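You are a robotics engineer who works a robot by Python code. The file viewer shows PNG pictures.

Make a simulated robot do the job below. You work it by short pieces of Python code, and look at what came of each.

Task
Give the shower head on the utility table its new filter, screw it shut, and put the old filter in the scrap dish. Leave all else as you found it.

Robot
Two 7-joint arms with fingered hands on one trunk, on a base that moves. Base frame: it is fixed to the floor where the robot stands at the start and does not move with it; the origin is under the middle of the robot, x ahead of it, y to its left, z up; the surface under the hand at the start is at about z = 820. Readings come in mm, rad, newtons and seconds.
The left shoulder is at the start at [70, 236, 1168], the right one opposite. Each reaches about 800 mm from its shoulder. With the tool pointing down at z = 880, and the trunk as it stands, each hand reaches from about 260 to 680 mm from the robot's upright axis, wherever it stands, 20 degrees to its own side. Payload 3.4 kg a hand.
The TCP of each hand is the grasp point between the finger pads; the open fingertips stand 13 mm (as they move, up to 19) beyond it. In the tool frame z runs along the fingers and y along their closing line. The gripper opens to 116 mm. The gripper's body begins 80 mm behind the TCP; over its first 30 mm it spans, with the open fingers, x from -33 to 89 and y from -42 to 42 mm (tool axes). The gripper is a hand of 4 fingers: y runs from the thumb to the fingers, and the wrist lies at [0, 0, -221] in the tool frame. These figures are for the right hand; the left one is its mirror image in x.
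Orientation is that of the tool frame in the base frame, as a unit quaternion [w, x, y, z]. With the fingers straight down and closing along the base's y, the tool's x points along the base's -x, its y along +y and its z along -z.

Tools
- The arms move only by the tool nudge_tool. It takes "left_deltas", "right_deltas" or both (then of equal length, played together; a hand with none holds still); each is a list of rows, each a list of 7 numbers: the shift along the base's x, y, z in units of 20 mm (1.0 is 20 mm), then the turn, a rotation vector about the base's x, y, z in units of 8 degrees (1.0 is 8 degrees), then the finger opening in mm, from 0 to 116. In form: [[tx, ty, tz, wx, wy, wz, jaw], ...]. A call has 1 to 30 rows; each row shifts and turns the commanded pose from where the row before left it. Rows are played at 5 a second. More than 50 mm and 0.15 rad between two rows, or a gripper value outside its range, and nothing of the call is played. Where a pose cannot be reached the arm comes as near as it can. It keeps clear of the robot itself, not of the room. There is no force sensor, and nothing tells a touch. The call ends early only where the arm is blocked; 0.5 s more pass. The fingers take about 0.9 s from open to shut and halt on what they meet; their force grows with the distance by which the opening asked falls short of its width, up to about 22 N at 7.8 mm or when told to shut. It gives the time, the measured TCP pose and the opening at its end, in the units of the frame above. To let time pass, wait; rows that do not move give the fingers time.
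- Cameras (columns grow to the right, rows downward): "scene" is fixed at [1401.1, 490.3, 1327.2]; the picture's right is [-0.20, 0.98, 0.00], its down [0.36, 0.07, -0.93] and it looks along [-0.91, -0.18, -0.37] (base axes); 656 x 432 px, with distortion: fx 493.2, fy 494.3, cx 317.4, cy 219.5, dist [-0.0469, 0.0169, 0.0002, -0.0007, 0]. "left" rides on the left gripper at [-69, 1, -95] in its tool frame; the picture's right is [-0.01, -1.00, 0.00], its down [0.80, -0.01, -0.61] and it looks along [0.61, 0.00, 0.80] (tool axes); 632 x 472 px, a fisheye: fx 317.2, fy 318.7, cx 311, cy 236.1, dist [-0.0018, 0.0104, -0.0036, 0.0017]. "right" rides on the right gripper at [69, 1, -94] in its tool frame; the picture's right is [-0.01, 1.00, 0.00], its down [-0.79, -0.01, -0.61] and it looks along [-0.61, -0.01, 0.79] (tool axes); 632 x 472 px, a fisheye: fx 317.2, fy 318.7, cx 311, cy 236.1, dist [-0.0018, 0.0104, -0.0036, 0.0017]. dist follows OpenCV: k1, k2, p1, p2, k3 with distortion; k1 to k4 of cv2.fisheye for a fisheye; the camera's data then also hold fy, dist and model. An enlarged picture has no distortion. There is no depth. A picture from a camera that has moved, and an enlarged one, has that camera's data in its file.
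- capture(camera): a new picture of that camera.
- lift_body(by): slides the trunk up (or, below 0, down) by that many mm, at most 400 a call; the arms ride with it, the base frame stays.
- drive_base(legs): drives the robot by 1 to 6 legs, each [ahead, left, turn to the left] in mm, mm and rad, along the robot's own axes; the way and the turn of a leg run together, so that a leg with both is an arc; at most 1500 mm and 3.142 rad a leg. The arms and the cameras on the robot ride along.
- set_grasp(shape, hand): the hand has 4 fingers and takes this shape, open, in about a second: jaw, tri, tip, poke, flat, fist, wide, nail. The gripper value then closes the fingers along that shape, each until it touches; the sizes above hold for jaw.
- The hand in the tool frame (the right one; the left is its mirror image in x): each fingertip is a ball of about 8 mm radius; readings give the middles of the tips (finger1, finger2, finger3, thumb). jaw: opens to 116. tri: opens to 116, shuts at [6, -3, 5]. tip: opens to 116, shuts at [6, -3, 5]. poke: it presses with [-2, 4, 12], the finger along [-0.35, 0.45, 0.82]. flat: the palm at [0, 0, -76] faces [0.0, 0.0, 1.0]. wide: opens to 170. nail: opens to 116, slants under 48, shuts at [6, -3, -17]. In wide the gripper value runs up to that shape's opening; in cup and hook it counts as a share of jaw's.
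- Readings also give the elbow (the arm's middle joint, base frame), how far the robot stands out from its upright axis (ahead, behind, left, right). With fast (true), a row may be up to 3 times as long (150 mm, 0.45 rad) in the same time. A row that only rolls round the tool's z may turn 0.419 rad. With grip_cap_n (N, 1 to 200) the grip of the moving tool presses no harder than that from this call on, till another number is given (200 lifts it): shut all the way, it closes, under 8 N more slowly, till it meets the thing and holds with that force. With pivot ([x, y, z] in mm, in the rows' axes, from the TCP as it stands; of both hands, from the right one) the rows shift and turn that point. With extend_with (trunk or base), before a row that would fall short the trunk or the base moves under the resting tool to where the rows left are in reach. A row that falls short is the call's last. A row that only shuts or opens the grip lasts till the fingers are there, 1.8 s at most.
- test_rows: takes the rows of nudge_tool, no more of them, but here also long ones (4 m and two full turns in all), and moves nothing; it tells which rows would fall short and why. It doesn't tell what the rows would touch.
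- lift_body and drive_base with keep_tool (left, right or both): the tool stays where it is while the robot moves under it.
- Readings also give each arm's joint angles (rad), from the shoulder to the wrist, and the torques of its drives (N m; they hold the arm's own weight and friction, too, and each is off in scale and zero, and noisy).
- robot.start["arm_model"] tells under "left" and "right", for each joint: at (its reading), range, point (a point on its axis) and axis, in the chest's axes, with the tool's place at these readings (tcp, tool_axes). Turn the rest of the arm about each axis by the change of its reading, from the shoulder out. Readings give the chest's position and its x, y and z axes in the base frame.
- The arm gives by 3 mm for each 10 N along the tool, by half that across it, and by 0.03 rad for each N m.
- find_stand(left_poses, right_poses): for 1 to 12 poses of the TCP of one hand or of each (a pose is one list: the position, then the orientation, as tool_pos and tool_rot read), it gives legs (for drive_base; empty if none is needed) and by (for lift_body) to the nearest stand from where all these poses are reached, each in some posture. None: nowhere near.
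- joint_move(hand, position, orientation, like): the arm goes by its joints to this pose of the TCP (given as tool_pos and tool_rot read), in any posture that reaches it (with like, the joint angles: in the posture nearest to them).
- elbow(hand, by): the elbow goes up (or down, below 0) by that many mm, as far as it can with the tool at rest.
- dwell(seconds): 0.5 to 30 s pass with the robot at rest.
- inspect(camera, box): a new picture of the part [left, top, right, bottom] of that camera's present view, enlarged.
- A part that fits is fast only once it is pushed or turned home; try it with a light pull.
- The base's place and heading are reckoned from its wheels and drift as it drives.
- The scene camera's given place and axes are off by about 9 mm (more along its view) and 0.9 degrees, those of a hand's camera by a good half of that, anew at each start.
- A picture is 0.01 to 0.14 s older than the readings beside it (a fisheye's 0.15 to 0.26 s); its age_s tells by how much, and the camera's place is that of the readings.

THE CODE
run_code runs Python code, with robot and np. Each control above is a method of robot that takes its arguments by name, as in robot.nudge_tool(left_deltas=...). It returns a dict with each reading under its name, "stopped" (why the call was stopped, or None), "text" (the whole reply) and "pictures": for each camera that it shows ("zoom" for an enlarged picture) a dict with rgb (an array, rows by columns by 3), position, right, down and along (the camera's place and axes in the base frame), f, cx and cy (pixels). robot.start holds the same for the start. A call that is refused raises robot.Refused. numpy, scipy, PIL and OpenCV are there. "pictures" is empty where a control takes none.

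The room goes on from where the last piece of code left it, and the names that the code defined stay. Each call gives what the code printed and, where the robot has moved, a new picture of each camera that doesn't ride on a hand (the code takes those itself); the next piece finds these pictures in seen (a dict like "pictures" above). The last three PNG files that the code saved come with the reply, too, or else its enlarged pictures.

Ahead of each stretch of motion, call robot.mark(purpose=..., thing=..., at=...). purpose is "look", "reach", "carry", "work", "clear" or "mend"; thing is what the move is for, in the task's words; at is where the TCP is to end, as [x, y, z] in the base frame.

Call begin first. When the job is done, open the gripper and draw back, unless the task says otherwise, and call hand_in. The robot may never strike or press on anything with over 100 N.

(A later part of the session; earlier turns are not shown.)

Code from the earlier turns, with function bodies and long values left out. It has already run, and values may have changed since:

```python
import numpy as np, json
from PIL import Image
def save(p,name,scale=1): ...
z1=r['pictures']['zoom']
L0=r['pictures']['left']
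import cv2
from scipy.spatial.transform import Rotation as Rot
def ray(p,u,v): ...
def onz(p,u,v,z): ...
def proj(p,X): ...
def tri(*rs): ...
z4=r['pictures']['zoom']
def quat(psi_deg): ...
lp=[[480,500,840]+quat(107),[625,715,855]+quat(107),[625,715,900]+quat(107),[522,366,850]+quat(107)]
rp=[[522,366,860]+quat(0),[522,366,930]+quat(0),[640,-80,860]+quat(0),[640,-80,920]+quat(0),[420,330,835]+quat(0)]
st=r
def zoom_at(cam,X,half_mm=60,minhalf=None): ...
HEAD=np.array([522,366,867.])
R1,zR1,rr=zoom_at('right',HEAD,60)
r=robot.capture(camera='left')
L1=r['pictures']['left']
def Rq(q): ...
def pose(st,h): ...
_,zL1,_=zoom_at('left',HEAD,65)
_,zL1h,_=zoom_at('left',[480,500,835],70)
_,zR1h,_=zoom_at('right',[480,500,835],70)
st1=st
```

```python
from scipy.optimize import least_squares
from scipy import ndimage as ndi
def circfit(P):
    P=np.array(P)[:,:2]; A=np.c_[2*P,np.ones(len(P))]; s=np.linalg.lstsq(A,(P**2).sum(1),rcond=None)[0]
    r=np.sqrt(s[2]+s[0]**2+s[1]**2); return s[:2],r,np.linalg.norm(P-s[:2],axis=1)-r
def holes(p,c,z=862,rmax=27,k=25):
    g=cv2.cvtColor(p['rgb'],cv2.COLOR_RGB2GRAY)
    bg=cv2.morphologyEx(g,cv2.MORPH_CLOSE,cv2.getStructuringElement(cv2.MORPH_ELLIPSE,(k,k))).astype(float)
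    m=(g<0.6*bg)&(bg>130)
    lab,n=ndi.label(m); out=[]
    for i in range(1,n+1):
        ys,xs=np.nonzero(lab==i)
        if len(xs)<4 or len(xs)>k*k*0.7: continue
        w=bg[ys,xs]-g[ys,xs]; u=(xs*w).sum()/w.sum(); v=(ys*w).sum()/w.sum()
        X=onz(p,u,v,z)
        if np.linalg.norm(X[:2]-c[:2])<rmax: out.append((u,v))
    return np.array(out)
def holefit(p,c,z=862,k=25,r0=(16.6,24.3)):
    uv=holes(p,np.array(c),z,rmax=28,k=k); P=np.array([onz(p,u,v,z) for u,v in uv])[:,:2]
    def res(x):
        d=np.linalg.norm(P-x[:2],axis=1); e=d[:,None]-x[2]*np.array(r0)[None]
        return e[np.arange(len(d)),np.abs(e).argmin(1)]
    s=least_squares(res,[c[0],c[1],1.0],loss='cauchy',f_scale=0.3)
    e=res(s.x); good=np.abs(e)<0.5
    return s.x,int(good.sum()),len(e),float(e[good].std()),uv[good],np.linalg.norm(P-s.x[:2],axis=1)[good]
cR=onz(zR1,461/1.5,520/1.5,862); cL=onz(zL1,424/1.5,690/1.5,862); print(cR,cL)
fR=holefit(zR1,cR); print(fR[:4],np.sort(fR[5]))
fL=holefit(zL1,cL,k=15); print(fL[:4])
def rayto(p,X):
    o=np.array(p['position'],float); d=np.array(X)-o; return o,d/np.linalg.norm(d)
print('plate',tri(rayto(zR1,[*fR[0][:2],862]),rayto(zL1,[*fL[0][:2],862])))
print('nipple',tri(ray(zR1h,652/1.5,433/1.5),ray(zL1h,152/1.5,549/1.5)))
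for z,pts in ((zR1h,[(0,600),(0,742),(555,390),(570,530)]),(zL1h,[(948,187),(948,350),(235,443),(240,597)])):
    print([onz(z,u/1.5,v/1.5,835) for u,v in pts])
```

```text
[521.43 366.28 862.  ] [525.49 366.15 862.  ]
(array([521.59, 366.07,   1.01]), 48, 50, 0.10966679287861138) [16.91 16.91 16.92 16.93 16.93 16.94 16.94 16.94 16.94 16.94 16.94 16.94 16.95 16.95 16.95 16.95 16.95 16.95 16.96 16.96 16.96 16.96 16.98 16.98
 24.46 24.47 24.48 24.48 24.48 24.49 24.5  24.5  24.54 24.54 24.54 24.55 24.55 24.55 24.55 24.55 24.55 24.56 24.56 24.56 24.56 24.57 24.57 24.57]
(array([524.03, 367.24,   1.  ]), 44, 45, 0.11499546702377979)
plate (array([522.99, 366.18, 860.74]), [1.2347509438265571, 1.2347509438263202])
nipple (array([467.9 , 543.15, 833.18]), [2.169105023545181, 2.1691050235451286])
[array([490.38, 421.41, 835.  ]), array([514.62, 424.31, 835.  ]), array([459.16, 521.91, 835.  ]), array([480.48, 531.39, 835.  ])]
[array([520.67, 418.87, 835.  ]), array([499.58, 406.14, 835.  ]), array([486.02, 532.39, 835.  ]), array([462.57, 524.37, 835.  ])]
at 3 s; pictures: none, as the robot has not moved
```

```python
from scipy.spatial.transform import Slerp
from scipy.interpolate import CubicSpline, PchipInterpolator
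def Rt(psi,tilt=0,tiltx=0):
    # tool down, yawed by psi (deg), then leaned about its own y (tilt) and x (tiltx)
    return Rot.from_euler('z',psi,degrees=True)*Rot.from_euler('y',180,degrees=True)*Rot.from_euler('y',tilt,degrees=True)*Rot.from_euler('x',tiltx,degrees=True)
def row(p0,R0,p1,R1,j):
    return [*((np.array(p1)-np.array(p0))/20).tolist(),*(np.degrees((R1*R0.inv()).as_rotvec())/8).tolist(),float(j)]
def rows_from(p0,R0,seq):
    out=[]
    for p,R,j in seq:
        out.append(row(p0,R0,p,R,j)); p0,R0=np.array(p,float),R
    return out
print(Rt(107.3,6).as_matrix(), Rt(107.3,-6).as_matrix())
C=np.array([523,366.3]); hd=np.array([np.cos(np.radians(107.3)),np.sin(np.radians(107.3))])
G=np.r_[C+140*hd,841.5]
pl,Rl=pose(st,'left'); pr,Rr=pose(st,'right')
for lo in (-185,-200,-215):
    seqR=[([*C,1010],Rt(-100),116),([*C,905],Rt(lo),110),([*C,865],Rt(lo),110)]+[([*C,865],Rt(lo+30*k),110) for k in range(1,13)]
    seqL=[([470,540,930],Rt(107.3,6),60),(G+[0,0,30],Rt(107.3,6),50),(G,Rt(107.3,6),50)]+[(G,Rt(107.3,6),50)]*12
    r=robot.test_rows(left_deltas=rows_from(pl,Rl,seqL),right_deltas=rows_from(pr,Rr,seqR)); print(lo,r['text'])
```

```text
[[ 0.3  -0.95  0.03]
 [-0.95 -0.3  -0.1 ]
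 [ 0.1  -0.   -0.99]] [[ 0.3  -0.95 -0.03]
 [-0.95 -0.3   0.1 ]
 [-0.1   0.   -0.99]]
-185 right hand would fall short: row 15 (row 15: joint 7 at its end (1 is at the shoulder); short by 0.0 mm and 0.332 rad; another posture of the arm reaches the last pose; with extend_with the robot looks for a place from which the rows are in reach)
left fingertips at the last pose, as now bent (base frame): [[412.0, 497.0, 836.0], [423.0, 461.0, 840.0], [549.0, 500.0, 840.0], [538.0, 536.0, 836.0]]
right fingertips at the last pose, as now bent (base frame): [[535.0, 297.0, 861.0], [498.0, 301.0, 861.0], [509.0, 432.0, 861.0], [547.0, 429.0, 861.0]]
-200 right hand would fall short: row 15 (row 15: joint 7 at its end (1 is at the shoulder); short by 0.0 mm and 0.07 rad; another posture of the arm reaches the last pose; with extend_with the robot looks for a place from which the rows are in reach)
left fingertips at the last pose, as now bent (base frame): [[412.0, 497.0, 836.0], [423.0, 461.0, 840.0], [549.0, 500.0, 840.0], [538.0, 536.0, 836.0]]
right fingertips at the last pose, as now bent (base frame): [[518.0, 296.0, 861.0], [482.0, 309.0, 861.0], [527.0, 433.0, 861.0], [563.0, 420.0, 861.0]]
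-215 right hand would fall short: row 2, 3 (row 2: the arm would meet the robot's body; short by 5.0 mm and 0.087 rad; another posture of the arm reaches the last pose; with extend_with the robot looks for a place from which the rows are in reach)
left fingertips at the last pose, as now bent (base frame): [[412.0, 497.0, 836.0], [423.0, 461.0, 840.0], [549.0, 500.0, 840.0], [538.0, 536.0, 836.0]]
right fingertips at the last pose, as now bent (base frame): [[500.0, 300.0, 861.0], [469.0, 322.0, 861.0], [545.0, 430.0, 861.0], [576.0, 408.0, 861.0]]
at 3 s; pictures: scene
```

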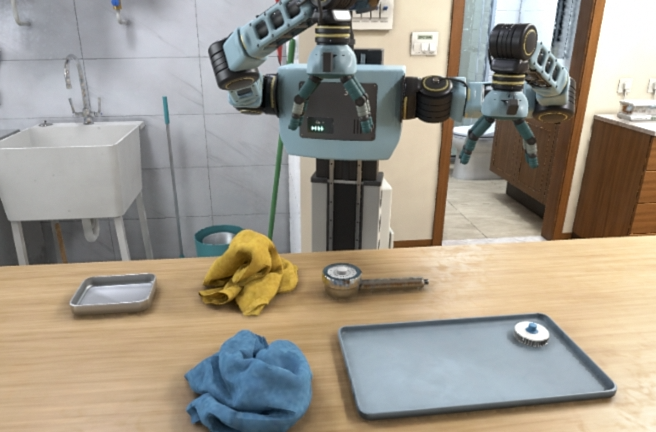

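```python
def ease(n,a=0.25,e0=True,e1=True):
    t=(np.arange(n)+0.5)/n; v=np.ones(n)
    if e0: v=np.minimum(v,0.25+t/a)
    if e1: v=np.minimum(v,0.25+(1-t)/a)
    s=np.cumsum(v); return s/s[-1]
CMD={}
def setcmd(h,p,psi,tilt,j,tx=0): CMD[h]=np.array([*p,psi,tilt,tx,j],float)
def W(p,psi,j,tilt=0,tx=0): return np.array([*p,psi,tilt,tx,j],float)
def path(h,wps,n,ts=None,e0=True,e1=True):
    P=np.array([CMD[h]]+list(wps))
    if ts is None:
        d=np.maximum(np.linalg.norm(np.diff(P[:,:3],axis=0),axis=1)/40,np.abs(np.diff(P[:,3]))/8)+0.3
        ts=np.r_[0,np.cumsum(d)]
    ts=np.array(ts,float); ts=ts/ts[-1]
    s=ease(n,e0=e0,e1=e1)
    if len(P)==2: return P[0]+s[:,None]*(P[1]-P[0])
    return PchipInterpolator(ts,P,axis=0)(s)
def torows(h,Q):
    c=CMD[h]
    return rows_from(c[:3],Rt(*c[3:6]),[(q[:3],Rt(*q[3:6]),min(116,max(0,q[6]))) for q in Q])
def brief(r):
    print('t',r['time'],'stopped',r['stopped'])
    for h in ('left','right'):
        p,R=pose(r,h); M=R.as_matrix()
        psi=np.degrees(np.arctan2(-M[1,0],-M[0,0]))
        print(h,p,'psi %.1f'%psi,'z-axis',np.round(M[:,2],3).tolist(),'grip',r[h+'_grip_width'],'q',r[h+'_joint angles'],'tau',r[h+'_joint torques'])
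        print('    cmd',CMD[h],'tips',r[h+'_fingertips'])
def go(L=None,R=None,test=False,**kw):
    global st
    a={}
    if L is not None: a['left_deltas']=torows('left',L)
    if R is not None: a['right_deltas']=torows('right',R)
    if test:
        for k,v in a.items():
            v=np.array(v); print(k,len(v),'max step mm',(np.linalg.norm(v[:,:3],axis=1)*20).max().round(1),'rad',np.radians(np.linalg.norm(v[:,3:6],axis=1)*8).max().round(3))
        r=robot.test_rows(**a); print(r['text']); return r
    r=robot.nudge_tool(**a,**kw)
    if L is not None: CMD['left']=np.array(L[-1],float)
    if R is not None: CMD['right']=np.array(R[-1],float)
    st=r; brief(r)
    extra=[l for l in r['text'].split('\n') if not l.startswith(('left_','right_','time','trunk travel','robot x','stands out','chest'))]
    if extra: print(extra)
    return r
setcmd('left',st['left_tool_pos'],-0.2,0,116); setcmd('right',st['right_tool_pos'],-0.1,0,116)
QL=path('left',[W([470,540,930],107.3,60,6)],17)
QR=path('right',[W([*C,1010],-100,116)],17)
go(QL,QR,test=True)
robot.mark(purpose='reach',thing='shower head (handle and screw ring)',at=[523,366,865])
r=go(QL,QR); st2=st
R2,zR2,_=zoom_at('right',[*C,862],55); save(zR2,'zr.png',1.2)
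L2,zL2,_=zoom_at('left',[*C,862],55); save(zL2,'zl.png',1.2); save(L2,'l.png',1.5)
fR2=holefit(zR2,C); print(fR2[:4]); fL2=holefit(zL2,C); print(fL2[:4])
```

```text
left_deltas 17 max step mm 14.5 rad 0.129
right_deltas 17 max step mm 11.3 rad 0.119
every row is in reach
left fingertips at the last pose, as now bent (base frame): [[401.0, 537.0, 925.0], [412.0, 501.0, 929.0], [538.0, 540.0, 929.0], [527.0, 576.0, 925.0]]
right fingertips at the last pose, as now bent (base frame): [[590.0, 372.0, 1005.0], [584.0, 334.0, 1005.0], [454.0, 357.0, 1005.0], [460.0, 395.0, 1005.0]]
t 7.9 stopped None
left [469.7 539.6 933. ] psi 107.1 z-axis [0.031, -0.102, -0.994] grip 60.0 q [0.817, 1.145, -0.794, 2.173, -1.735, 1.686, 1.197] tau [11.51, 5.74, 5.76, 0.98, 0.01, -0.05, -0.05]
    cmd [470.  540.  930.  107.3   6.    0.   60. ] tips [[-19.4, 38.2, 4.7], [19.1, 37.7, 4.8], [18.8, -38.1, 5.0], [-20.3, -38.3, 5.6]]
right [ 522.9  365.5 1011.5] psi -100.1 z-axis [-0.002, -0.004, -1.0] grip 116.1 q [1.826, 0.026, -1.681, 1.321, 1.843, -1.538, 1.45] tau [11.67, 2.17, 6.36, -1.42, -0.1, 0.01, 0.04]
    cmd [ 523.   366.3 1010.  -100.     0.     0.   116. ] tips [[18.6, 66.5, 5.2], [-19.1, 66.3, 5.3], [-19.4, -66.5, 5.3], [18.8, -65.8, 4.5]]
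["left joints allow a turn about the tool's z of: [4.189, -1.745]", "right joints allow a turn about the tool's z of: [1.571, -4.363]"]
(array([523.18, 369.9 ,   1.02]), 43, 45, 0.10800536783549547)
(array([525.03, 365.01,   1.  ]), 8, 29, 0.20520879110884738)
at 8 s; pictures: scene, zr.png, zl.png, l.png
```

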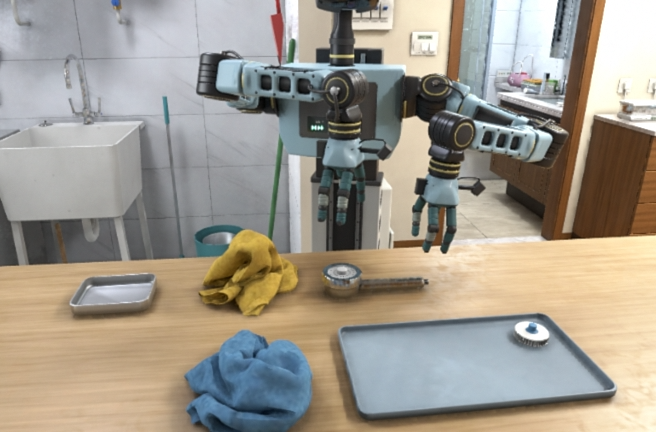

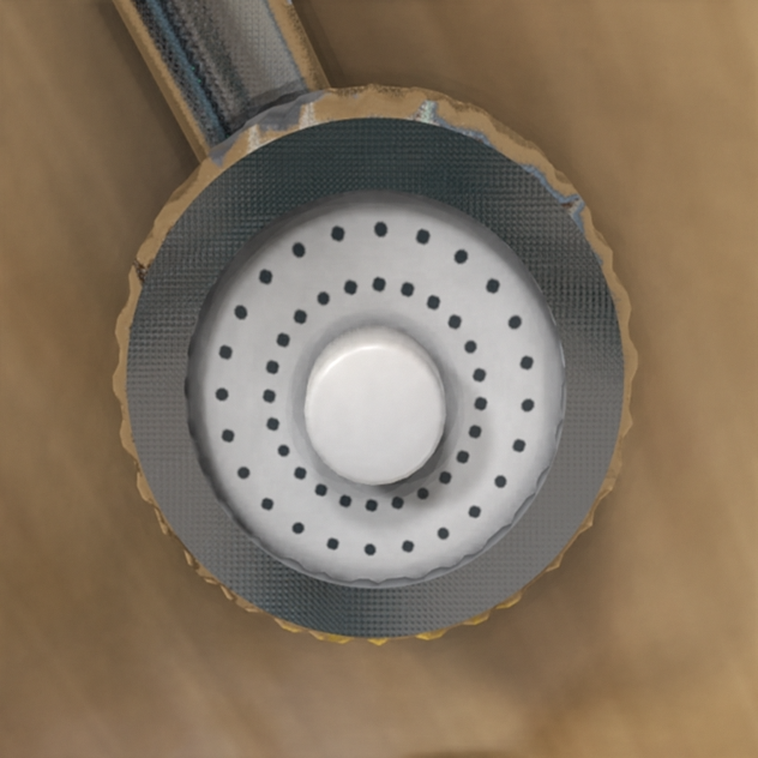

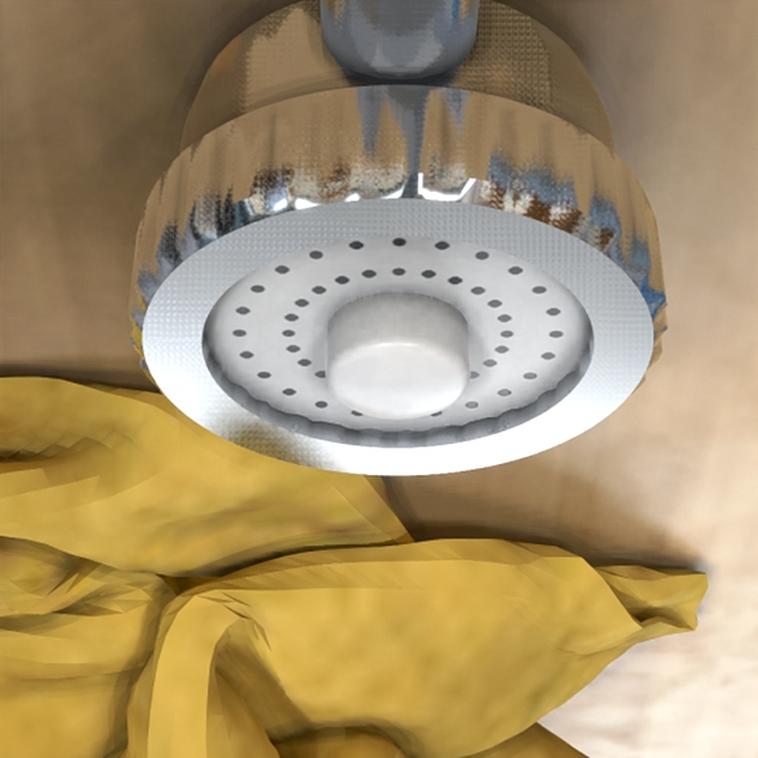

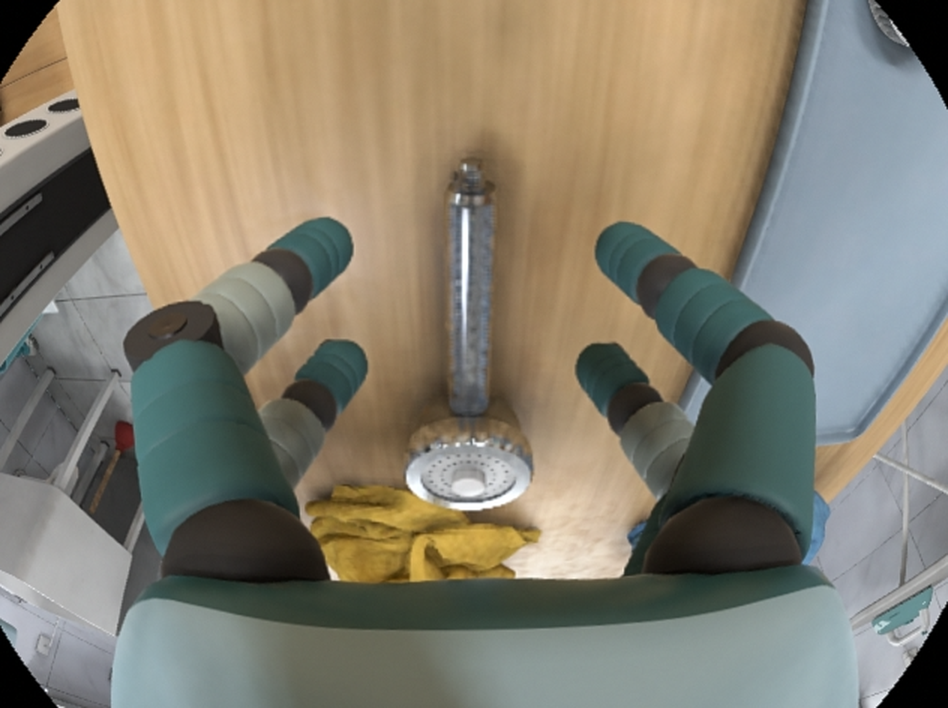

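```python
from PIL import ImageDraw
def ball_outline(p,X,r,n=40):
    o=np.array(p['position']); d=X-o; D=np.linalg.norm(d); d/=D
    a=np.cross(d,[0.3,0.5,0.8]); a/=np.linalg.norm(a); b=np.cross(d,a)
    t=np.linspace(0,2*np.pi,n); rr=r*np.sqrt(1-(r/D)**2); c=o+d*(D-r*r/D)
    return proj(p,c+rr*(np.cos(t)[:,None]*a+np.sin(t)[:,None]*b))
def overlay(p,curves,name,scale=1.5,color=(255,0,0)):
    im=Image.fromarray(p['rgb']); im=im.resize((int(im.width*scale),int(im.height*scale)),Image.LANCZOS); d=ImageDraw.Draw(im)
    for c in curves:
        c=(np.array(c)+0.5)*scale-0.5
        if len(c)==1: d.ellipse([c[0,0]-2,c[0,1]-2,c[0,0]+2,c[0,1]+2],fill=color)
        else: d.line([tuple(x) for x in c],fill=color,width=1)
    if name: im.save(name)
    return im
def tipsW(st,h):
    p,R=pose(st,h); return p+R.apply(np.array(st[h+'_fingertips']))
tipviews={}
for h in ('left','right'):
    ims=[]
    for i,X in enumerate(tipsW(st,h)):
        _,z,_=zoom_at(h,X,20); tipviews[(h,i)]=z
        ims.append(overlay(z,[ball_outline(z,X,8)],None,0.75))
    Wd=ims[0].width; big=Image.new('RGB',(2*Wd,2*Wd))
    for i,im in enumerate(ims): big.paste(im,((i%2)*Wd,(i//2)*Wd))
    big.save('tips_%s.png'%h)
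```

```text
at 8 s; pictures: tips_left.png, tips_right.png
```

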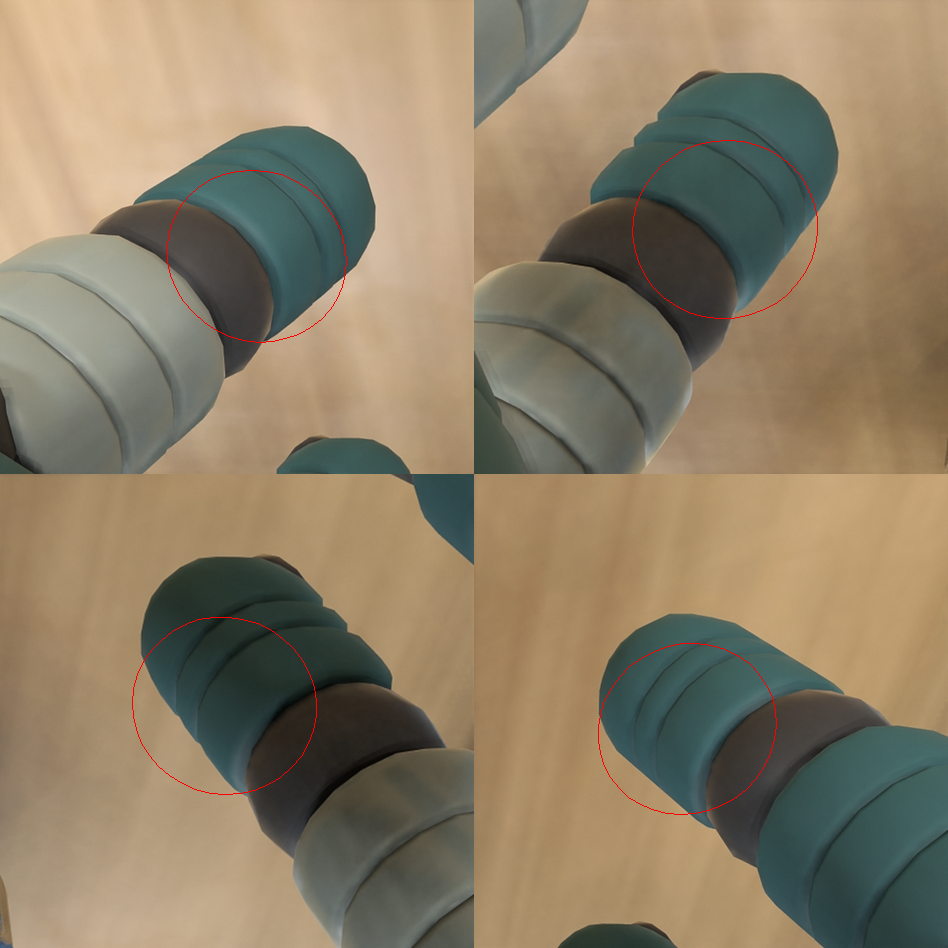

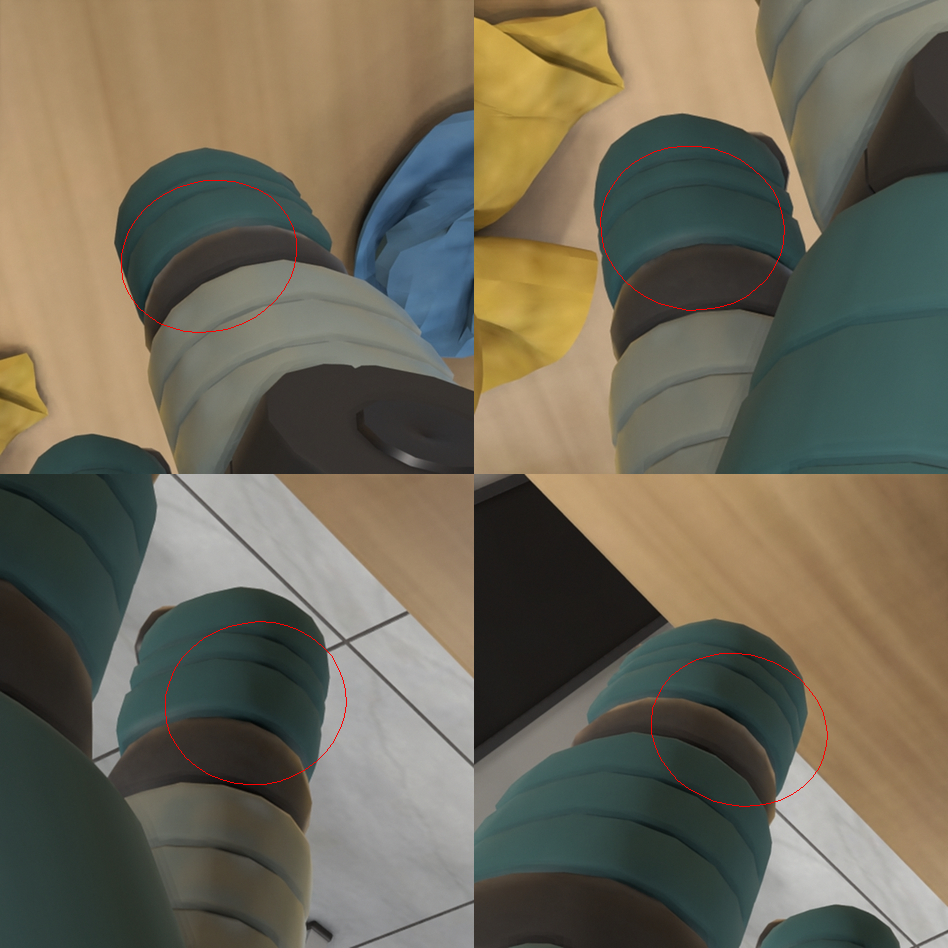

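```python
def holes(p,c,z=862,rmax=27,k=25,thr=0.72):
    g=cv2.cvtColor(p['rgb'],cv2.COLOR_RGB2GRAY)
    bg=cv2.morphologyEx(g,cv2.MORPH_CLOSE,cv2.getStructuringElement(cv2.MORPH_ELLIPSE,(k,k))).astype(float)
    m=(g<thr*bg)&(bg>110)
    lab,n=ndi.label(m); out=[]
    for i,sl in enumerate(ndi.find_objects(lab)):
        ys,xs=np.nonzero(lab[sl]==i+1); ys=ys+sl[0].start; xs=xs+sl[1].start
        if len(xs)<5 or len(xs)>k*k*0.7: continue
        w=bg[ys,xs]-g[ys,xs]; u=(xs*w).sum()/w.sum(); v=(ys*w).sum()/w.sum()
        X=onz(p,u,v,z)
        if np.linalg.norm(X[:2]-c[:2])<rmax: out.append((u,v))
    return np.array(out)
OFF={'left':np.zeros(6),'right':np.zeros(6),'scene':np.zeros(6)}
def corr(p,cam,off=None,extra=None):
    off=OFF[cam] if off is None else off
    M=np.array([p['right'],p['down'],p['along']],float).T
    U,_,Vt=np.linalg.svd(M); M=U@Vt
    pos=np.array(p['position'],float)+M@off[:3]; M2=M@Rot.from_rotvec(off[3:]).as_matrix()
    if extra is not None:
        pos=pos+extra[:3]; M2=Rot.from_rotvec(extra[3:]).as_matrix()@M2
    q=dict(p); q.update(position=pos,right=M2[:,0],down=M2[:,1],along=M2[:,2]); return q
cL2=onz(zL2,398/1.2,327/1.2,862); fL2=holefit(zL2,cL2); print(cL2,fL2[:4])
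cS=onz(z4,490/1.5,238/1.5,862); fS=holefit(z4,cS,k=19); print(cS,fS[:4])
fR=holefit(zR1,cR); fL=holefit(zL1,cL,k=15); fR2=holefit(zR2,C)
HV=[('right',zR1,fR[4],0),('left',zL1,fL[4],1),('right',zR2,fR2[4],2),('left',zL2,fL2[4],3),('scene',z4,fS[4],4)]
TP={('left',0):[(305,126),(350,150),(374,200),(375,222),(362,252)],('left',1):[(780,75),(822,105),(838,150),(833,190)],('left',2):[(205,557),(160,578),(142,620),(143,650)],('left',3):[(668,614),(625,635),(600,690),(602,722)],
('right',0):[(207,149),(150,165),(118,208),(116,240)],('right',1):[(683,114),(630,127),(596,180)],('right',2):[(240,587),(295,603),(327,655)],('right',3):[(715,619),(770,638),(805,690)]}
TIPW={h:tipsW(st2,h) for h in ('left','right')}
PTS={'nip':[('right',zR1h,(652/1.5,433/1.5),0),('left',zL1h,(152/1.5,549/1.5),1),('scene',z1,(597,227),4)]}
PT0={'nip':np.array([468,543,833.])}
def bundle(HV,PTS,tipw=1/0.8,nv=None):
    nv=nv or max(v[3] for v in HV)+1; names=list(PTS)
    def unpack(x):
        return dict(left=x[0:6],right=x[6:12],scene=x[12:18]),x[18:21],x[21],x[22],x[23],x[24:24+6*nv].reshape(nv,6),x[24+6*nv:].reshape(-1,3)
    def res(x):
        off,c,r1,r2,rt,ex,pts=unpack(x); out=[]
        for cam,p,uv,i in HV:
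            q=corr(p,cam,off[cam],ex[i])
            D=((uv[:,0:1]-q['cx'])/q['f'])*q['right']+((uv[:,1:2]-q['cy'])/q['f'])*q['down']+q['along']
            X=q['position']+D*((c[2]-q['position'][2])/D[:,2:3])
            d=np.linalg.norm(X[:,:2]-c[:2],axis=1); out.append(np.where(d<20.5,d-r1,d-r2)/0.12)
        for (h,i),ps in TP.items():
            q=corr(tipviews[(h,i)],h,off[h])
            for u,v in ps:
                o,d=ray(q,(u-474*(i%2))/0.75,(v-474*(i//2))/0.75); out.append([(np.linalg.norm(np.cross(TIPW[h][i]-o,d))-rt)*tipw])
        for k,nm in enumerate(names):
            for cam,p,uv,i in PTS[nm]:
                o,d=ray(corr(p,cam,off[cam],ex[i]),*uv); out.append(np.cross(pts[k]-o,d)/0.6)
        for cam,s in (('left',.55),('right',.55),('scene',1)):
            out.append(off[cam][:3]/(6*s)); out.append(off[cam][3:]/(np.radians(0.6)*s))
        out.append([(rt-8)/0.7]); out.append((ex[:,:3]/0.6).ravel()); out.append((ex[:,3:]/0.002).ravel())
        return np.concatenate([np.ravel(o) for o in out])
    x0=np.r_[np.zeros(18),523,367,862,16.9,24.5,8,np.zeros(6*nv),np.ravel([PT0[n] for n in names])]
    sc=np.r_[np.tile([1,1,1,.003,.003,.003],3),np.ones(6),np.tile([1,1,1,.003,.003,.003],nv),np.ones(3*len(names))]
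    s=least_squares(res,x0,x_scale=sc,loss='soft_l1',f_scale=2)
    cov=np.linalg.inv(s.jac.T@s.jac); sd=np.sqrt(np.diag(cov))
    off,c,r1,r2,rt,ex,pts=unpack(s.x)
    print('cost',s.cost,'n',len(s.fun),'plate',c,'+-',sd[18:21],'r',r1,r2,'rt',rt)
    for k in off: print(k,off[k][:3],np.degrees(off[k][3:]))
    print(dict(zip(names,pts))); print(ex[:,:3].round(1).tolist())
    return off,c,dict(zip(names,pts))
off,cP,pts=bundle(HV,PTS)
off0,cP0,pts0=bundle(HV,PTS,tipw=0.01)
```

```text
[523.25 374.74 862.  ] (array([523.71, 373.04,   1.  ]), 42, 45, 0.15095114359782852)
[524.24 362.92 862.  ] (array([523.46, 362.66,   0.99]), 40, 48, 0.16133105916624643)
cost 34.29549413536021 n 305 plate [524.07 367.74 866.06] +- [0.59 0.64 1.17] r 16.811303228752138 24.322079631924602 rt 8.155467331970373
left [-1.91  6.14 -3.32] [ 0.23  0.16 -0.19]
right [1.28 3.07 1.54] [0.04 0.02 0.04]
scene [  4.01  -0.63 -15.97] [ 0.21  0.01 -0.02]
{'nip': array([468.92, 544.49, 834.69])}
[[-0.1, 0.2, 0.0], [0.1, 0.4, -0.1], [-0.1, 0.1, -0.4], [0.0, -0.9, 0.4], [0.1, 0.1, 0.0]]
cost 27.74968572571142 n 305 plate [523.72 368.02 862.19] +- [0.74 0.74 2.57] r 16.794380486657058 24.29731543752297 rt 8.003098309918714
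left [-2.32  3.82 -0.1 ] [ 0.21  0.11 -0.15]
right [ 0.89 -0.43  4.56] [-0.04  0.04  0.14]
scene [  3.96   2.58 -13.47] [ 0.19  0.03 -0.01]
{'nip': array([468.81, 544.7 , 830.9 ])}
[[-0.1, 0.3, 0.1], [0.2, 0.1, -0.2], [-0.3, -0.1, -0.2], [0.1, -0.3, 0.3], [0.1, 0.1, 0.0]]
at 8 s; pictures: none, as the robot has not moved
```

```python
OFF.update(off)
C=cP[:2].copy(); hd=pts['nip'][:2]-C; hang=np.degrees(np.arctan2(hd[1],hd[0])); hd/=np.linalg.norm(hd); print(hang)
G=np.r_[C+140*hd,839]
QL=path('left',[W(G+[hd[0]*3,hd[1]*3,28],hang,46,6)],13)
QR=path('right',[W([*C,905],-188,100)],13)
go(QL,QR,test=True)
r=go(QL,QR); st3=st
R3,zR3,_=zoom_at('right',[*C,864],50); save(zR3,'zr.png',1.2)
L3,zL3,_=zoom_at('left',[*C,864],55); save(zL3,'zl.png',1.2); save(L3,'l.png',1.5)
fR3=holefit(corr(zR3,'right'),C,z=866); print(fR3[:4]); fL3=holefit(corr(zL3,'left'),C,z=866); print(fL3[:4])
```

```text
107.32975446651359
left_deltas 13 max step mm 6.5 rad 0.0
right_deltas 13 max step mm 9.4 rad 0.137
every row is in reach
left fingertips at the last pose, as now bent (base frame): [[438.0, 509.0, 862.0], [450.0, 473.0, 866.0], [522.0, 496.0, 866.0], [511.0, 532.0, 862.0]]
right fingertips at the last pose, as now bent (base frame): [[533.0, 298.0, 900.0], [495.0, 303.0, 900.0], [514.0, 434.0, 901.0], [551.0, 428.0, 901.0]]
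t 11.0 stopped None
left [479.9 502.8 869.1] psi 107.1 z-axis [0.031, -0.102, -0.994] grip 47.4 q [0.759, 0.993, -0.916, 2.093, -1.925, 1.611, 1.234] tau [11.64, 4.03, 5.55, 2.09, -0.06, -0.07, 0.0]
    cmd [481.48 504.25 867.   107.33   6.     0.    46.  ] tips [[-19.0, 31.0, 3.5], [18.8, 30.9, 4.3], [18.6, -31.3, 3.5], [-18.1, -30.7, 4.0]]
right [522.4 365.2 904.3] psi 172.1 z-axis [-0.004, -0.004, -1.0] grip 99.9 q [1.751, -0.016, -1.918, 1.337, 1.836, -1.281, 2.988] tau [11.79, 0.96, 5.83, -1.91, -0.14, 0.01, 0.06]
    cmd [ 524.07  367.74  905.   -188.      0.      0.    100.  ] tips [[18.9, 58.0, 5.6], [-18.6, 58.2, 5.3], [-18.1, -58.6, 4.5], [19.0, -58.3, 4.1]]
["left joints allow a turn about the tool's z of: [4.189, -1.92]", "right joints allow a turn about the tool's z of: [0.0, -5.934]"]
(array([523.58, 367.11,   1.  ]), 46, 51, 0.1098931367351837)
(array([524.59, 368.19,   1.13]), 7, 14, 0.17195523459913242)
at 11 s; pictures: scene, zr.png, zl.png, l.png
```

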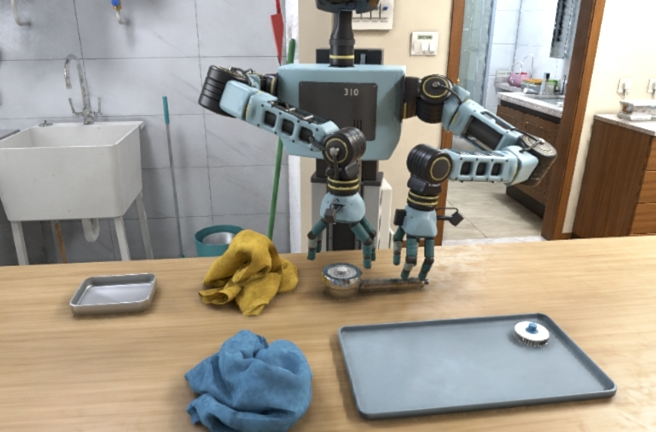

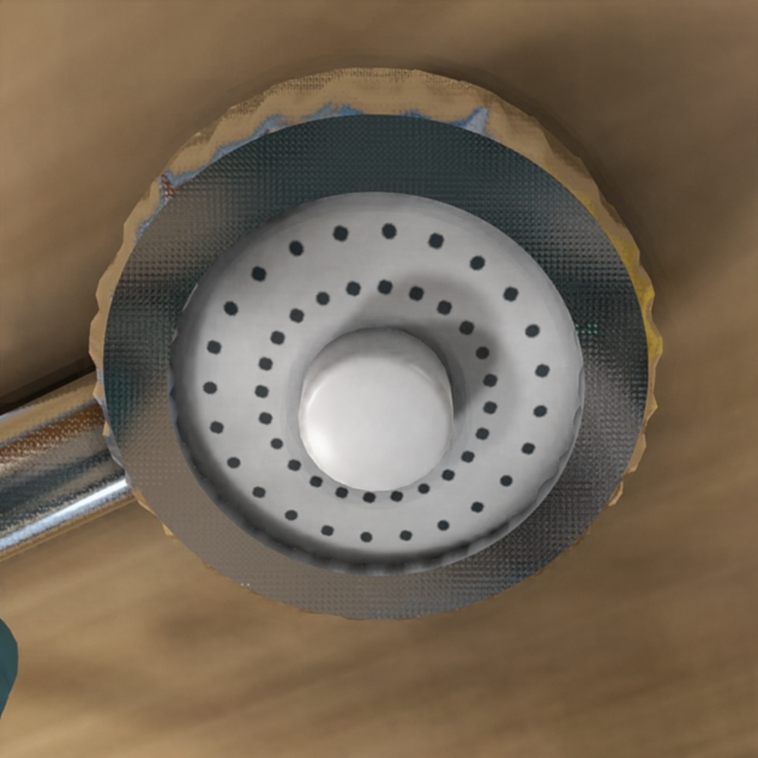

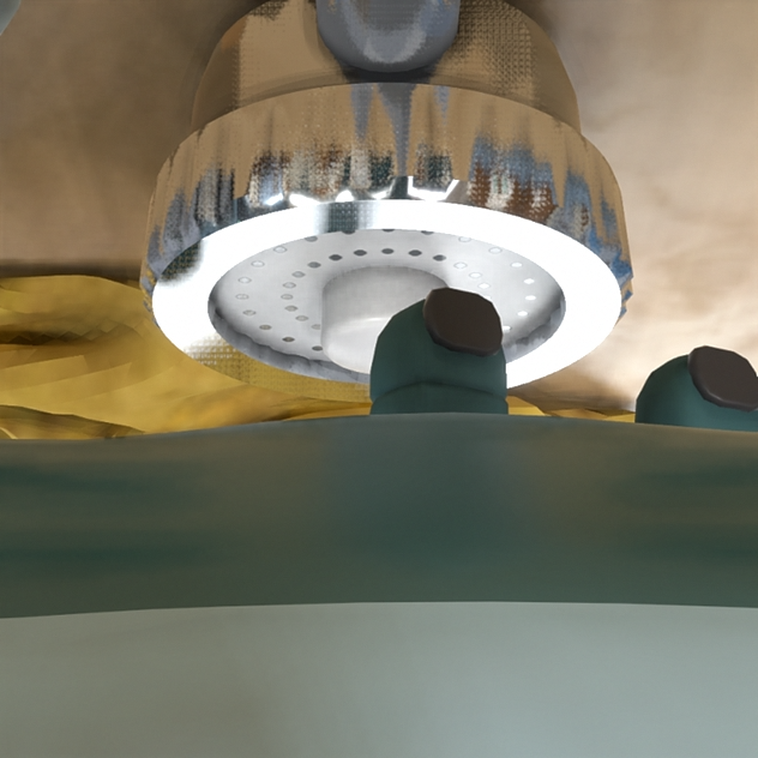

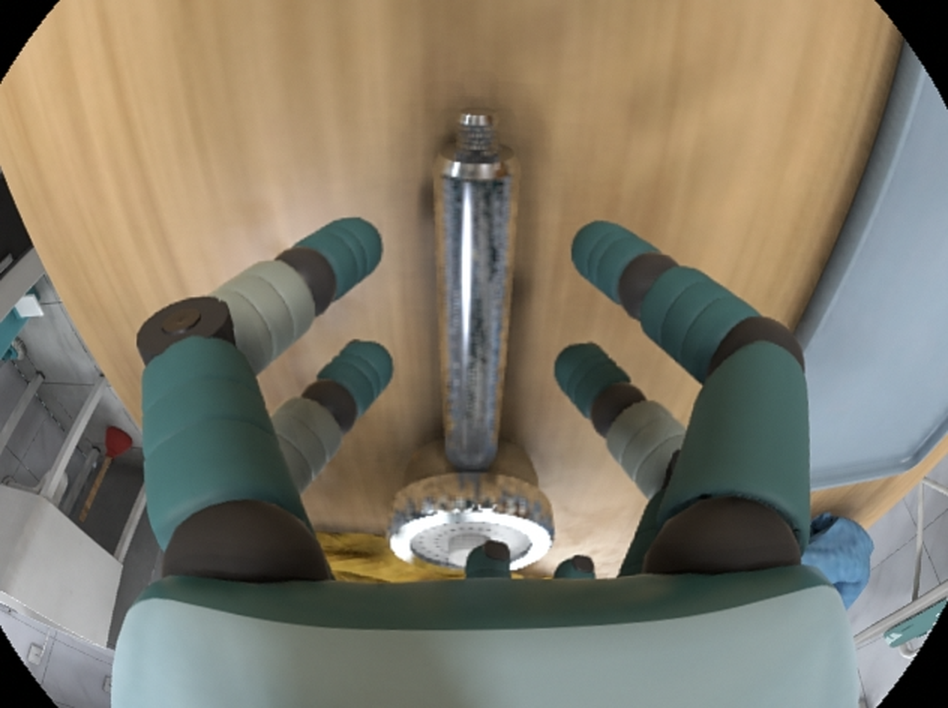

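```python
for s in (st1,st2,st3): print(s['robot x, y, heading'],s['chest position'],s['chest axes'])
_,zL3n,_=zoom_at('left',pts['nip'],25); save(zL3n,'zn.png',1.0)
HV.append(('right',zR3,fR3[4],5))
off,cP,pts=bundle(HV,PTS); off0,cP0,pts0=bundle(HV,PTS,tipw=0.01)
OFF.update(off)
def circ3(c,r,z,n=72):
    t=np.linspace(0,2*np.pi,n); return np.c_[c[0]+r*np.cos(t),c[1]+r*np.sin(t),np.full(n,z)]
def fit_circle3(obs,c,z0,r0,fixc=True):
    def res(x):
        cc=c[:2] if fixc else x[2:4]
        return [np.linalg.norm(onz(p,u,v,x[0])[:2]-cc)-x[1] for p,uvs in obs for u,v in uvs]
    s=least_squares(res,[z0,r0]+([] if fixc else list(c[:2]))); return s.x,np.round(s.fun,2)
cR3=corr(zR3,'right'); cL2p=corr(zL2,'left'); cS4=corr(z4,'scene')
A=lambda l,s:np.array(l)/s
print('ring top outer',fit_circle3([(cR3,A([(380,114),(103,370),(648,375),(380,619)],1.2)),(cL2p,A([(398,199),(142,338),(654,340),(400,475)],1.2)),(cS4,A([(490,97),(218,220),(764,220),(490,346)],1.5))],cP,869,39))
print('ring top inner',fit_circle3([(cR3,A([(380,192),(168,380),(584,382),(378,575)],1.2)),(cL2p,A([(398,238),(203,342),(593,345),(400,447)],1.2)),(cS4,A([(490,124),(283,220),(696,222),(490,319)],1.5))],cP,869,29))
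print('ring bottom',fit_circle3([(cL2p,A([(398,85),(250,115),(560,120)],1.2)),(cS4,A([(490,474),(300,437),(700,432),(225,385)],1.5))],cP,850,40))
print('knob top',fit_circle3([(cR3,A([(376,491),(300,415),(453,415)],1.2)),(cL2p,A([(398,418),(328,375),(469,378)],1.2)),(cS4,A([(490,149),(415,190),(566,190)],1.5))],cP,875,10))
print('bowl bottom',fit_circle3([(cS4,A([(490,607),(330,590),(640,588)],1.5))],cP,822,30))
```

```text
[68.9, 296.9, -0.003] [70.8, 299.5, 1168.4] [[1.0, -0.0026, -0.0022], [0.0026, 1.0, -0.0013], [0.0022, 0.0013, 1.0]]
[68.9, 296.9, -0.003] [71.6, 299.2, 1170.9] [[1.0, -0.0027, -0.0027], [0.0027, 1.0, -0.0014], [0.0027, 0.0014, 1.0]]
[68.9, 296.9, -0.003] [73.0, 299.7, 1168.5] [[1.0, -0.0027, -0.0028], [0.0027, 1.0, -0.0013], [0.0028, 0.0013, 1.0]]
cost 37.26216286736808 n 357 plate [523.75 367.5  865.72] +- [0.46 0.46 0.96] r 16.825381092104085 24.34455177762247 rt 8.161042507210587
left [-1.89  6.11 -3.25] [ 0.23  0.13 -0.14]
right [1.17 2.91 1.21] [-0.01 -0.    0.06]
scene [  3.74  -0.56 -16.42] [ 0.21  0.01 -0.02]
{'nip': array([468.67, 544.42, 834.35])}
[[-0.2, 0.1, -0.1], [0.1, 0.5, -0.0], [-0.2, -0.1, -0.7], [-0.1, -0.8, 0.3], [0.1, 0.1, 0.0], [0.4, 0.2, 0.5]]
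cost 30.362512303188524 n 357 plate [523.69 367.59 861.56] +- [0.52 0.48 2.46] r 16.832001647911365 24.35388143321654 rt 8.002940888777877
left [-2.57  3.67 -0.09] [ 0.21  0.11 -0.14]
right [ 0.82 -0.    4.3 ] [-0.04  0.01  0.13]
scene [  3.69   2.89 -15.44] [ 0.2   0.02 -0.02]
{'nip': array([468.7 , 544.65, 830.22])}
[[-0.2, 0.2, -0.0], [0.1, 0.1, -0.1], [-0.1, -0.3, -0.6], [0.1, -0.2, 0.2], [0.1, 0.1, 0.0], [0.0, 0.1, 0.5]]
ring top outer (array([868.34,  38.86]), array([-0.26, -0.4 ,  0.16,  0.26,  0.28, -0.5 ,  0.84, -0.5 ,  0.06,  0.12,  0.42, -0.49]))
ring top inner (array([868.19,  29.79]), array([-0.22, -0.34,  0.28,  0.3 , -0.19, -0.67,  0.69, -0.41,  0.5 , -0.13, -0.26,  0.44]))
ring bottom (array([849.56,  40.76]), array([ 0.17, -0.72,  0.27, -0.01,  0.26, -0.19,  0.22]))
knob top (array([873.74,  10.8 ]), array([ 0.06, -0.47,  0.31, -0.43, -0.72,  0.64,  0.34,  0.21,  0.06]))
bowl bottom (array([832.5 ,  47.94]), array([-0.18,  1.24, -1.06]))
at 11 s; pictures: zn.png
```

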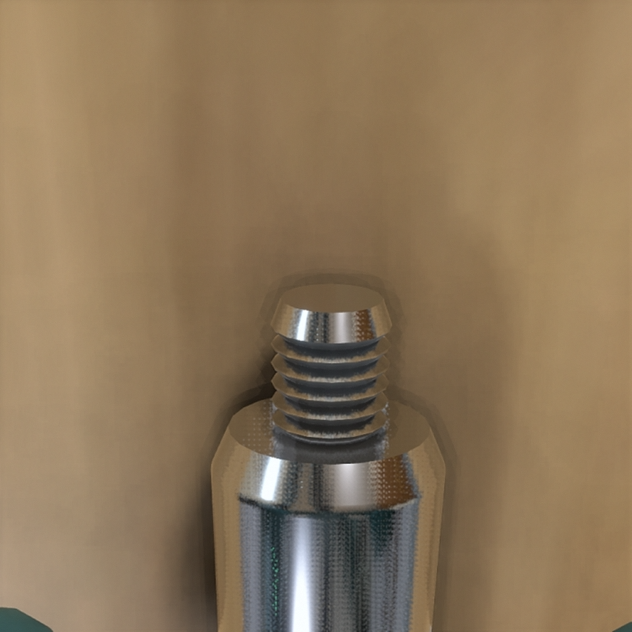

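```python
C=cP[:2].copy(); G=np.r_[C+140*hd,840]
gl=W(G+[1.4,1.2,-2],hang,36,6); gr=W([C[0]+1.4,C[1]+2.0,866],-188,86)
QL=path('left',[gl],7); QR=path('right',[gr],7)
def withj(w,j): w=np.array(w,float); w[6]=j; return w
QL=np.vstack([QL,[withj(gl,j) for j in (28,20,10,10,10)]]); QR=np.vstack([QR,[withj(gr,j) for j in (84,80,76,70,58)]])
r=go(QL,QR)
def scene_head(name='zs.png',box=[312,246,378,304],scale=1.5):
    z=robot.inspect(camera='scene',box=box)['pictures']['zoom']
    if name: save(z,name,scale)
    return z
zs_grip=scene_head()
r=robot.capture(camera='left'); save(r['pictures']['left'],'l.png',1.5)
R4,zR4,_=zoom_at('right',[*C,864],50); save(zR4,'zr.png',1.2)
f=holefit(corr(zR4,'right'),C,z=865.7,k=31); print(f[:4])
```

```text
t 14.7 stopped None
left [483.2 500.1 841.3] psi 107.1 z-axis [0.033, -0.106, -0.994] grip 24.1 q [0.719, 0.976, -0.951, 2.051, -1.983, 1.55, 1.211] tau [11.65, 4.25, 4.9, 2.05, 0.02, 0.01, -0.04]
    cmd [483.45 502.35 838.   107.33   6.     0.    10.  ] tips [[-19.4, 16.7, 2.9], [19.2, 14.9, 2.9], [19.1, -15.2, 2.7], [-19.0, -17.0, 2.7]]
right [524.8 368.  867.4] psi 172.3 z-axis [-0.002, -0.002, -1.0] grip 67.9 q [1.686, -0.047, -1.974, 1.292, 1.806, -1.218, 2.976] tau [12.54, 2.16, 6.04, -1.69, -0.19, -0.24, -0.01]
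    cmd [ 525.15  369.5   866.   -188.      0.      0.     58.  ] tips [[19.8, 41.9, 4.4], [-18.1, 42.1, 5.2], [-18.4, -41.8, 4.6], [19.6, -40.8, 5.0]]
["left joints allow a turn about the tool's z of: [4.189, -2.094]", "right joints allow a turn about the tool's z of: [0.0, -5.934]"]
(array([522.9 , 367.84,   1.02]), 40, 45, 0.14230139567871913)
at 15 s; pictures: scene, zs.png, l.png, zr.png
```

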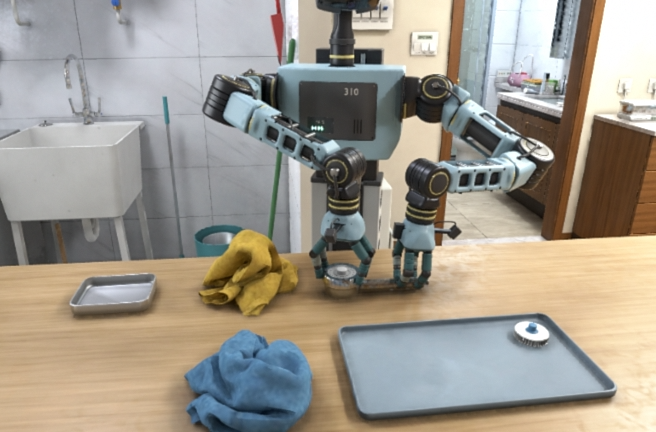

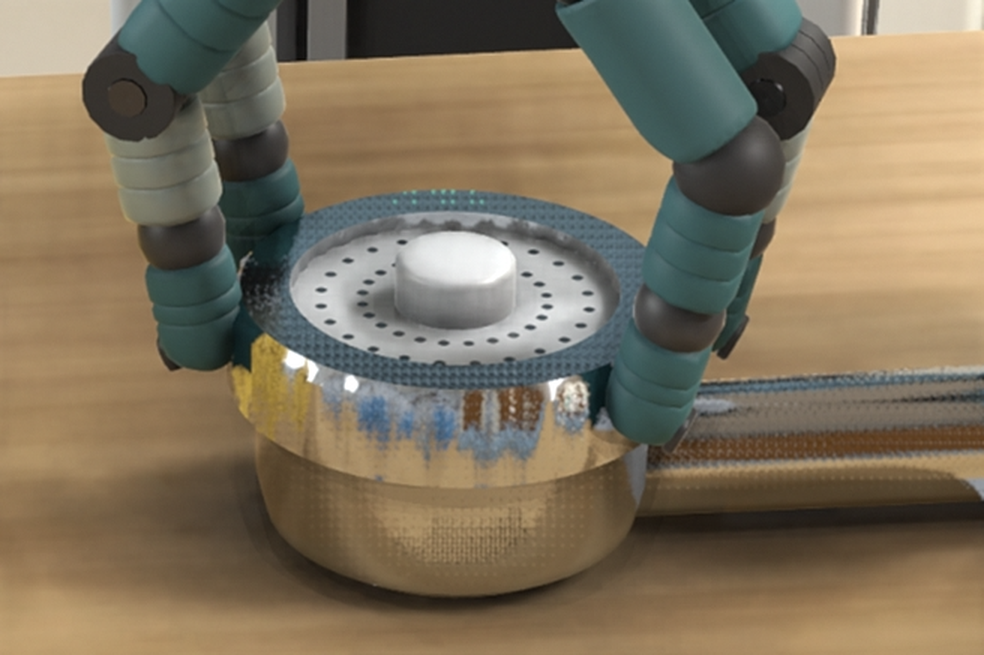

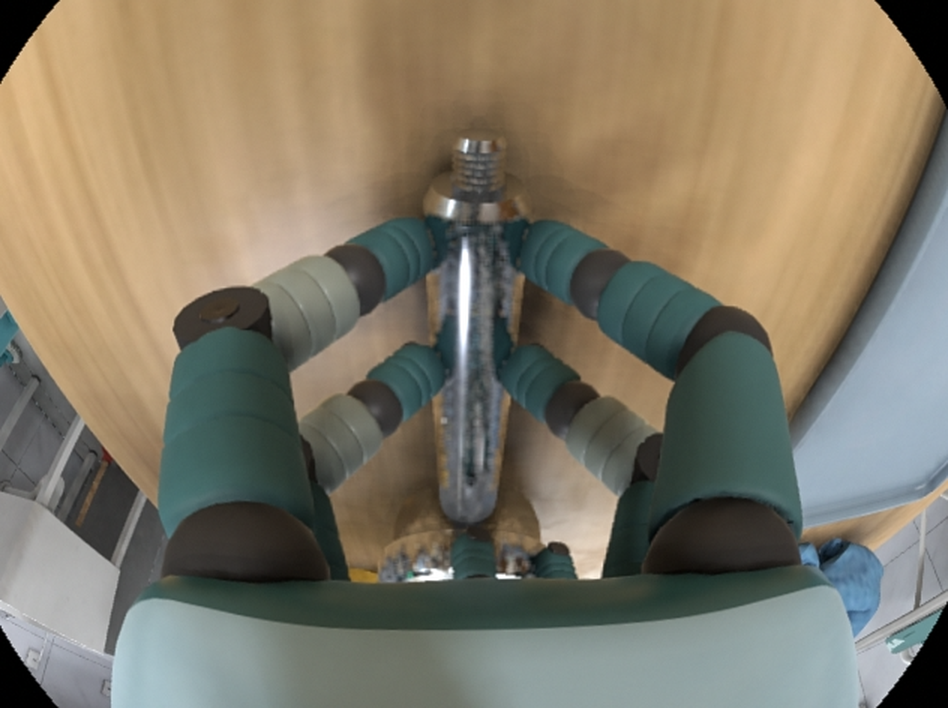

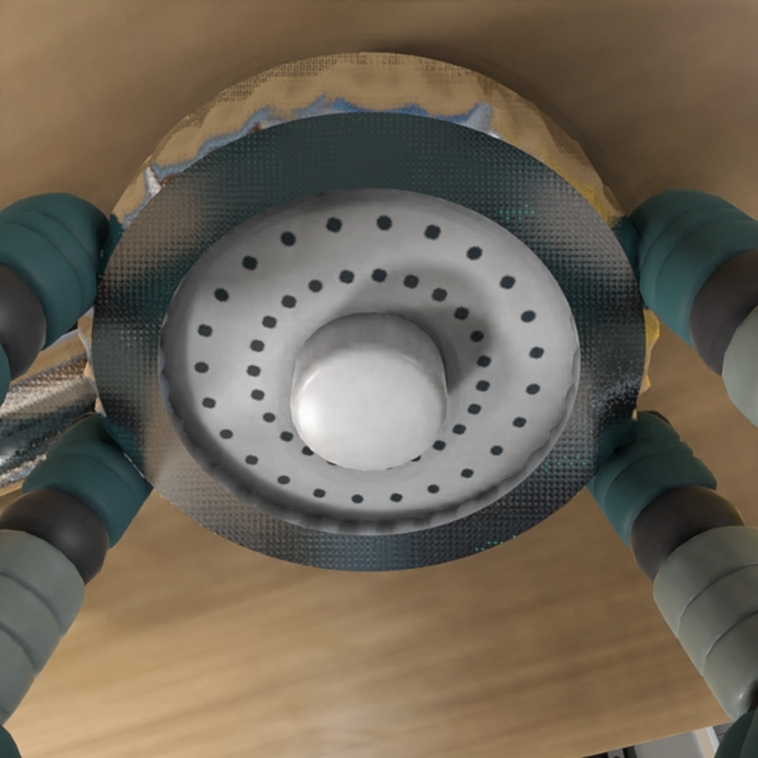

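```python
for z in (z4,zs_grip):
    f=holefit(corr(z,'scene'),C,z=865.7,k=17); print(f[:4])
def rectify(p,cam,c,half=55,res=8):
    # re-project a zoom into a virtual camera that looks straight at c
    q=corr(p,cam); o=q['position']; a=np.array(c,float)-o; D=np.linalg.norm(a); a/=D
    rgt=np.cross(a,[0,0,1.]); rgt/=np.linalg.norm(rgt); dn=np.cross(a,rgt)
    n=int(2*half*res); g=(np.arange(n)-n/2)/res
    X=np.array(c,float)+g[None,:,None]*rgt+g[:,None,None]*dn
    uv=proj(q,X.reshape(-1,3)).reshape(n,n,2).astype(np.float32)
    return cv2.remap(p['rgb'],uv[...,0],uv[...,1],cv2.INTER_CUBIC)
def side_by_side(ps,name,c=None,half=50,res=6):
    c=[*C,850] if c is None else c
    ims=[rectify(p,'scene',c,half,res) for p in ps]
    im=Image.fromarray(np.hstack(ims)); d=ImageDraw.Draw(im)
    for y in range(0,im.height,res*10): d.line([(0,y),(im.width,y)],fill=(255,0,0),width=1)
    im.save(name)
side_by_side([z4,zs_grip],'cmp.png')
c0=CMD['right'].copy()
tgt=c0.copy(); tgt[3]=140; tgt[2]+=2
QR=path('right',[tgt],20)
go(None,QR,test=True)
```

```text
(array([524.05, 367.49,   1.  ]), 40, 45, 0.15011008527962486)
(array([523.88, 367.25,   1.01]), 38, 44, 0.1426789362314604)
right_deltas 20 max step mm 0.1 rad 0.333
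every row is in reach
right fingertips at the last pose, as now bent (base frame): [[512.0, 323.0, 863.0], [483.0, 348.0, 863.0], [537.0, 412.0, 864.0], [565.0, 387.0, 864.0]]
at 15 s; pictures: scene, cmp.png
```

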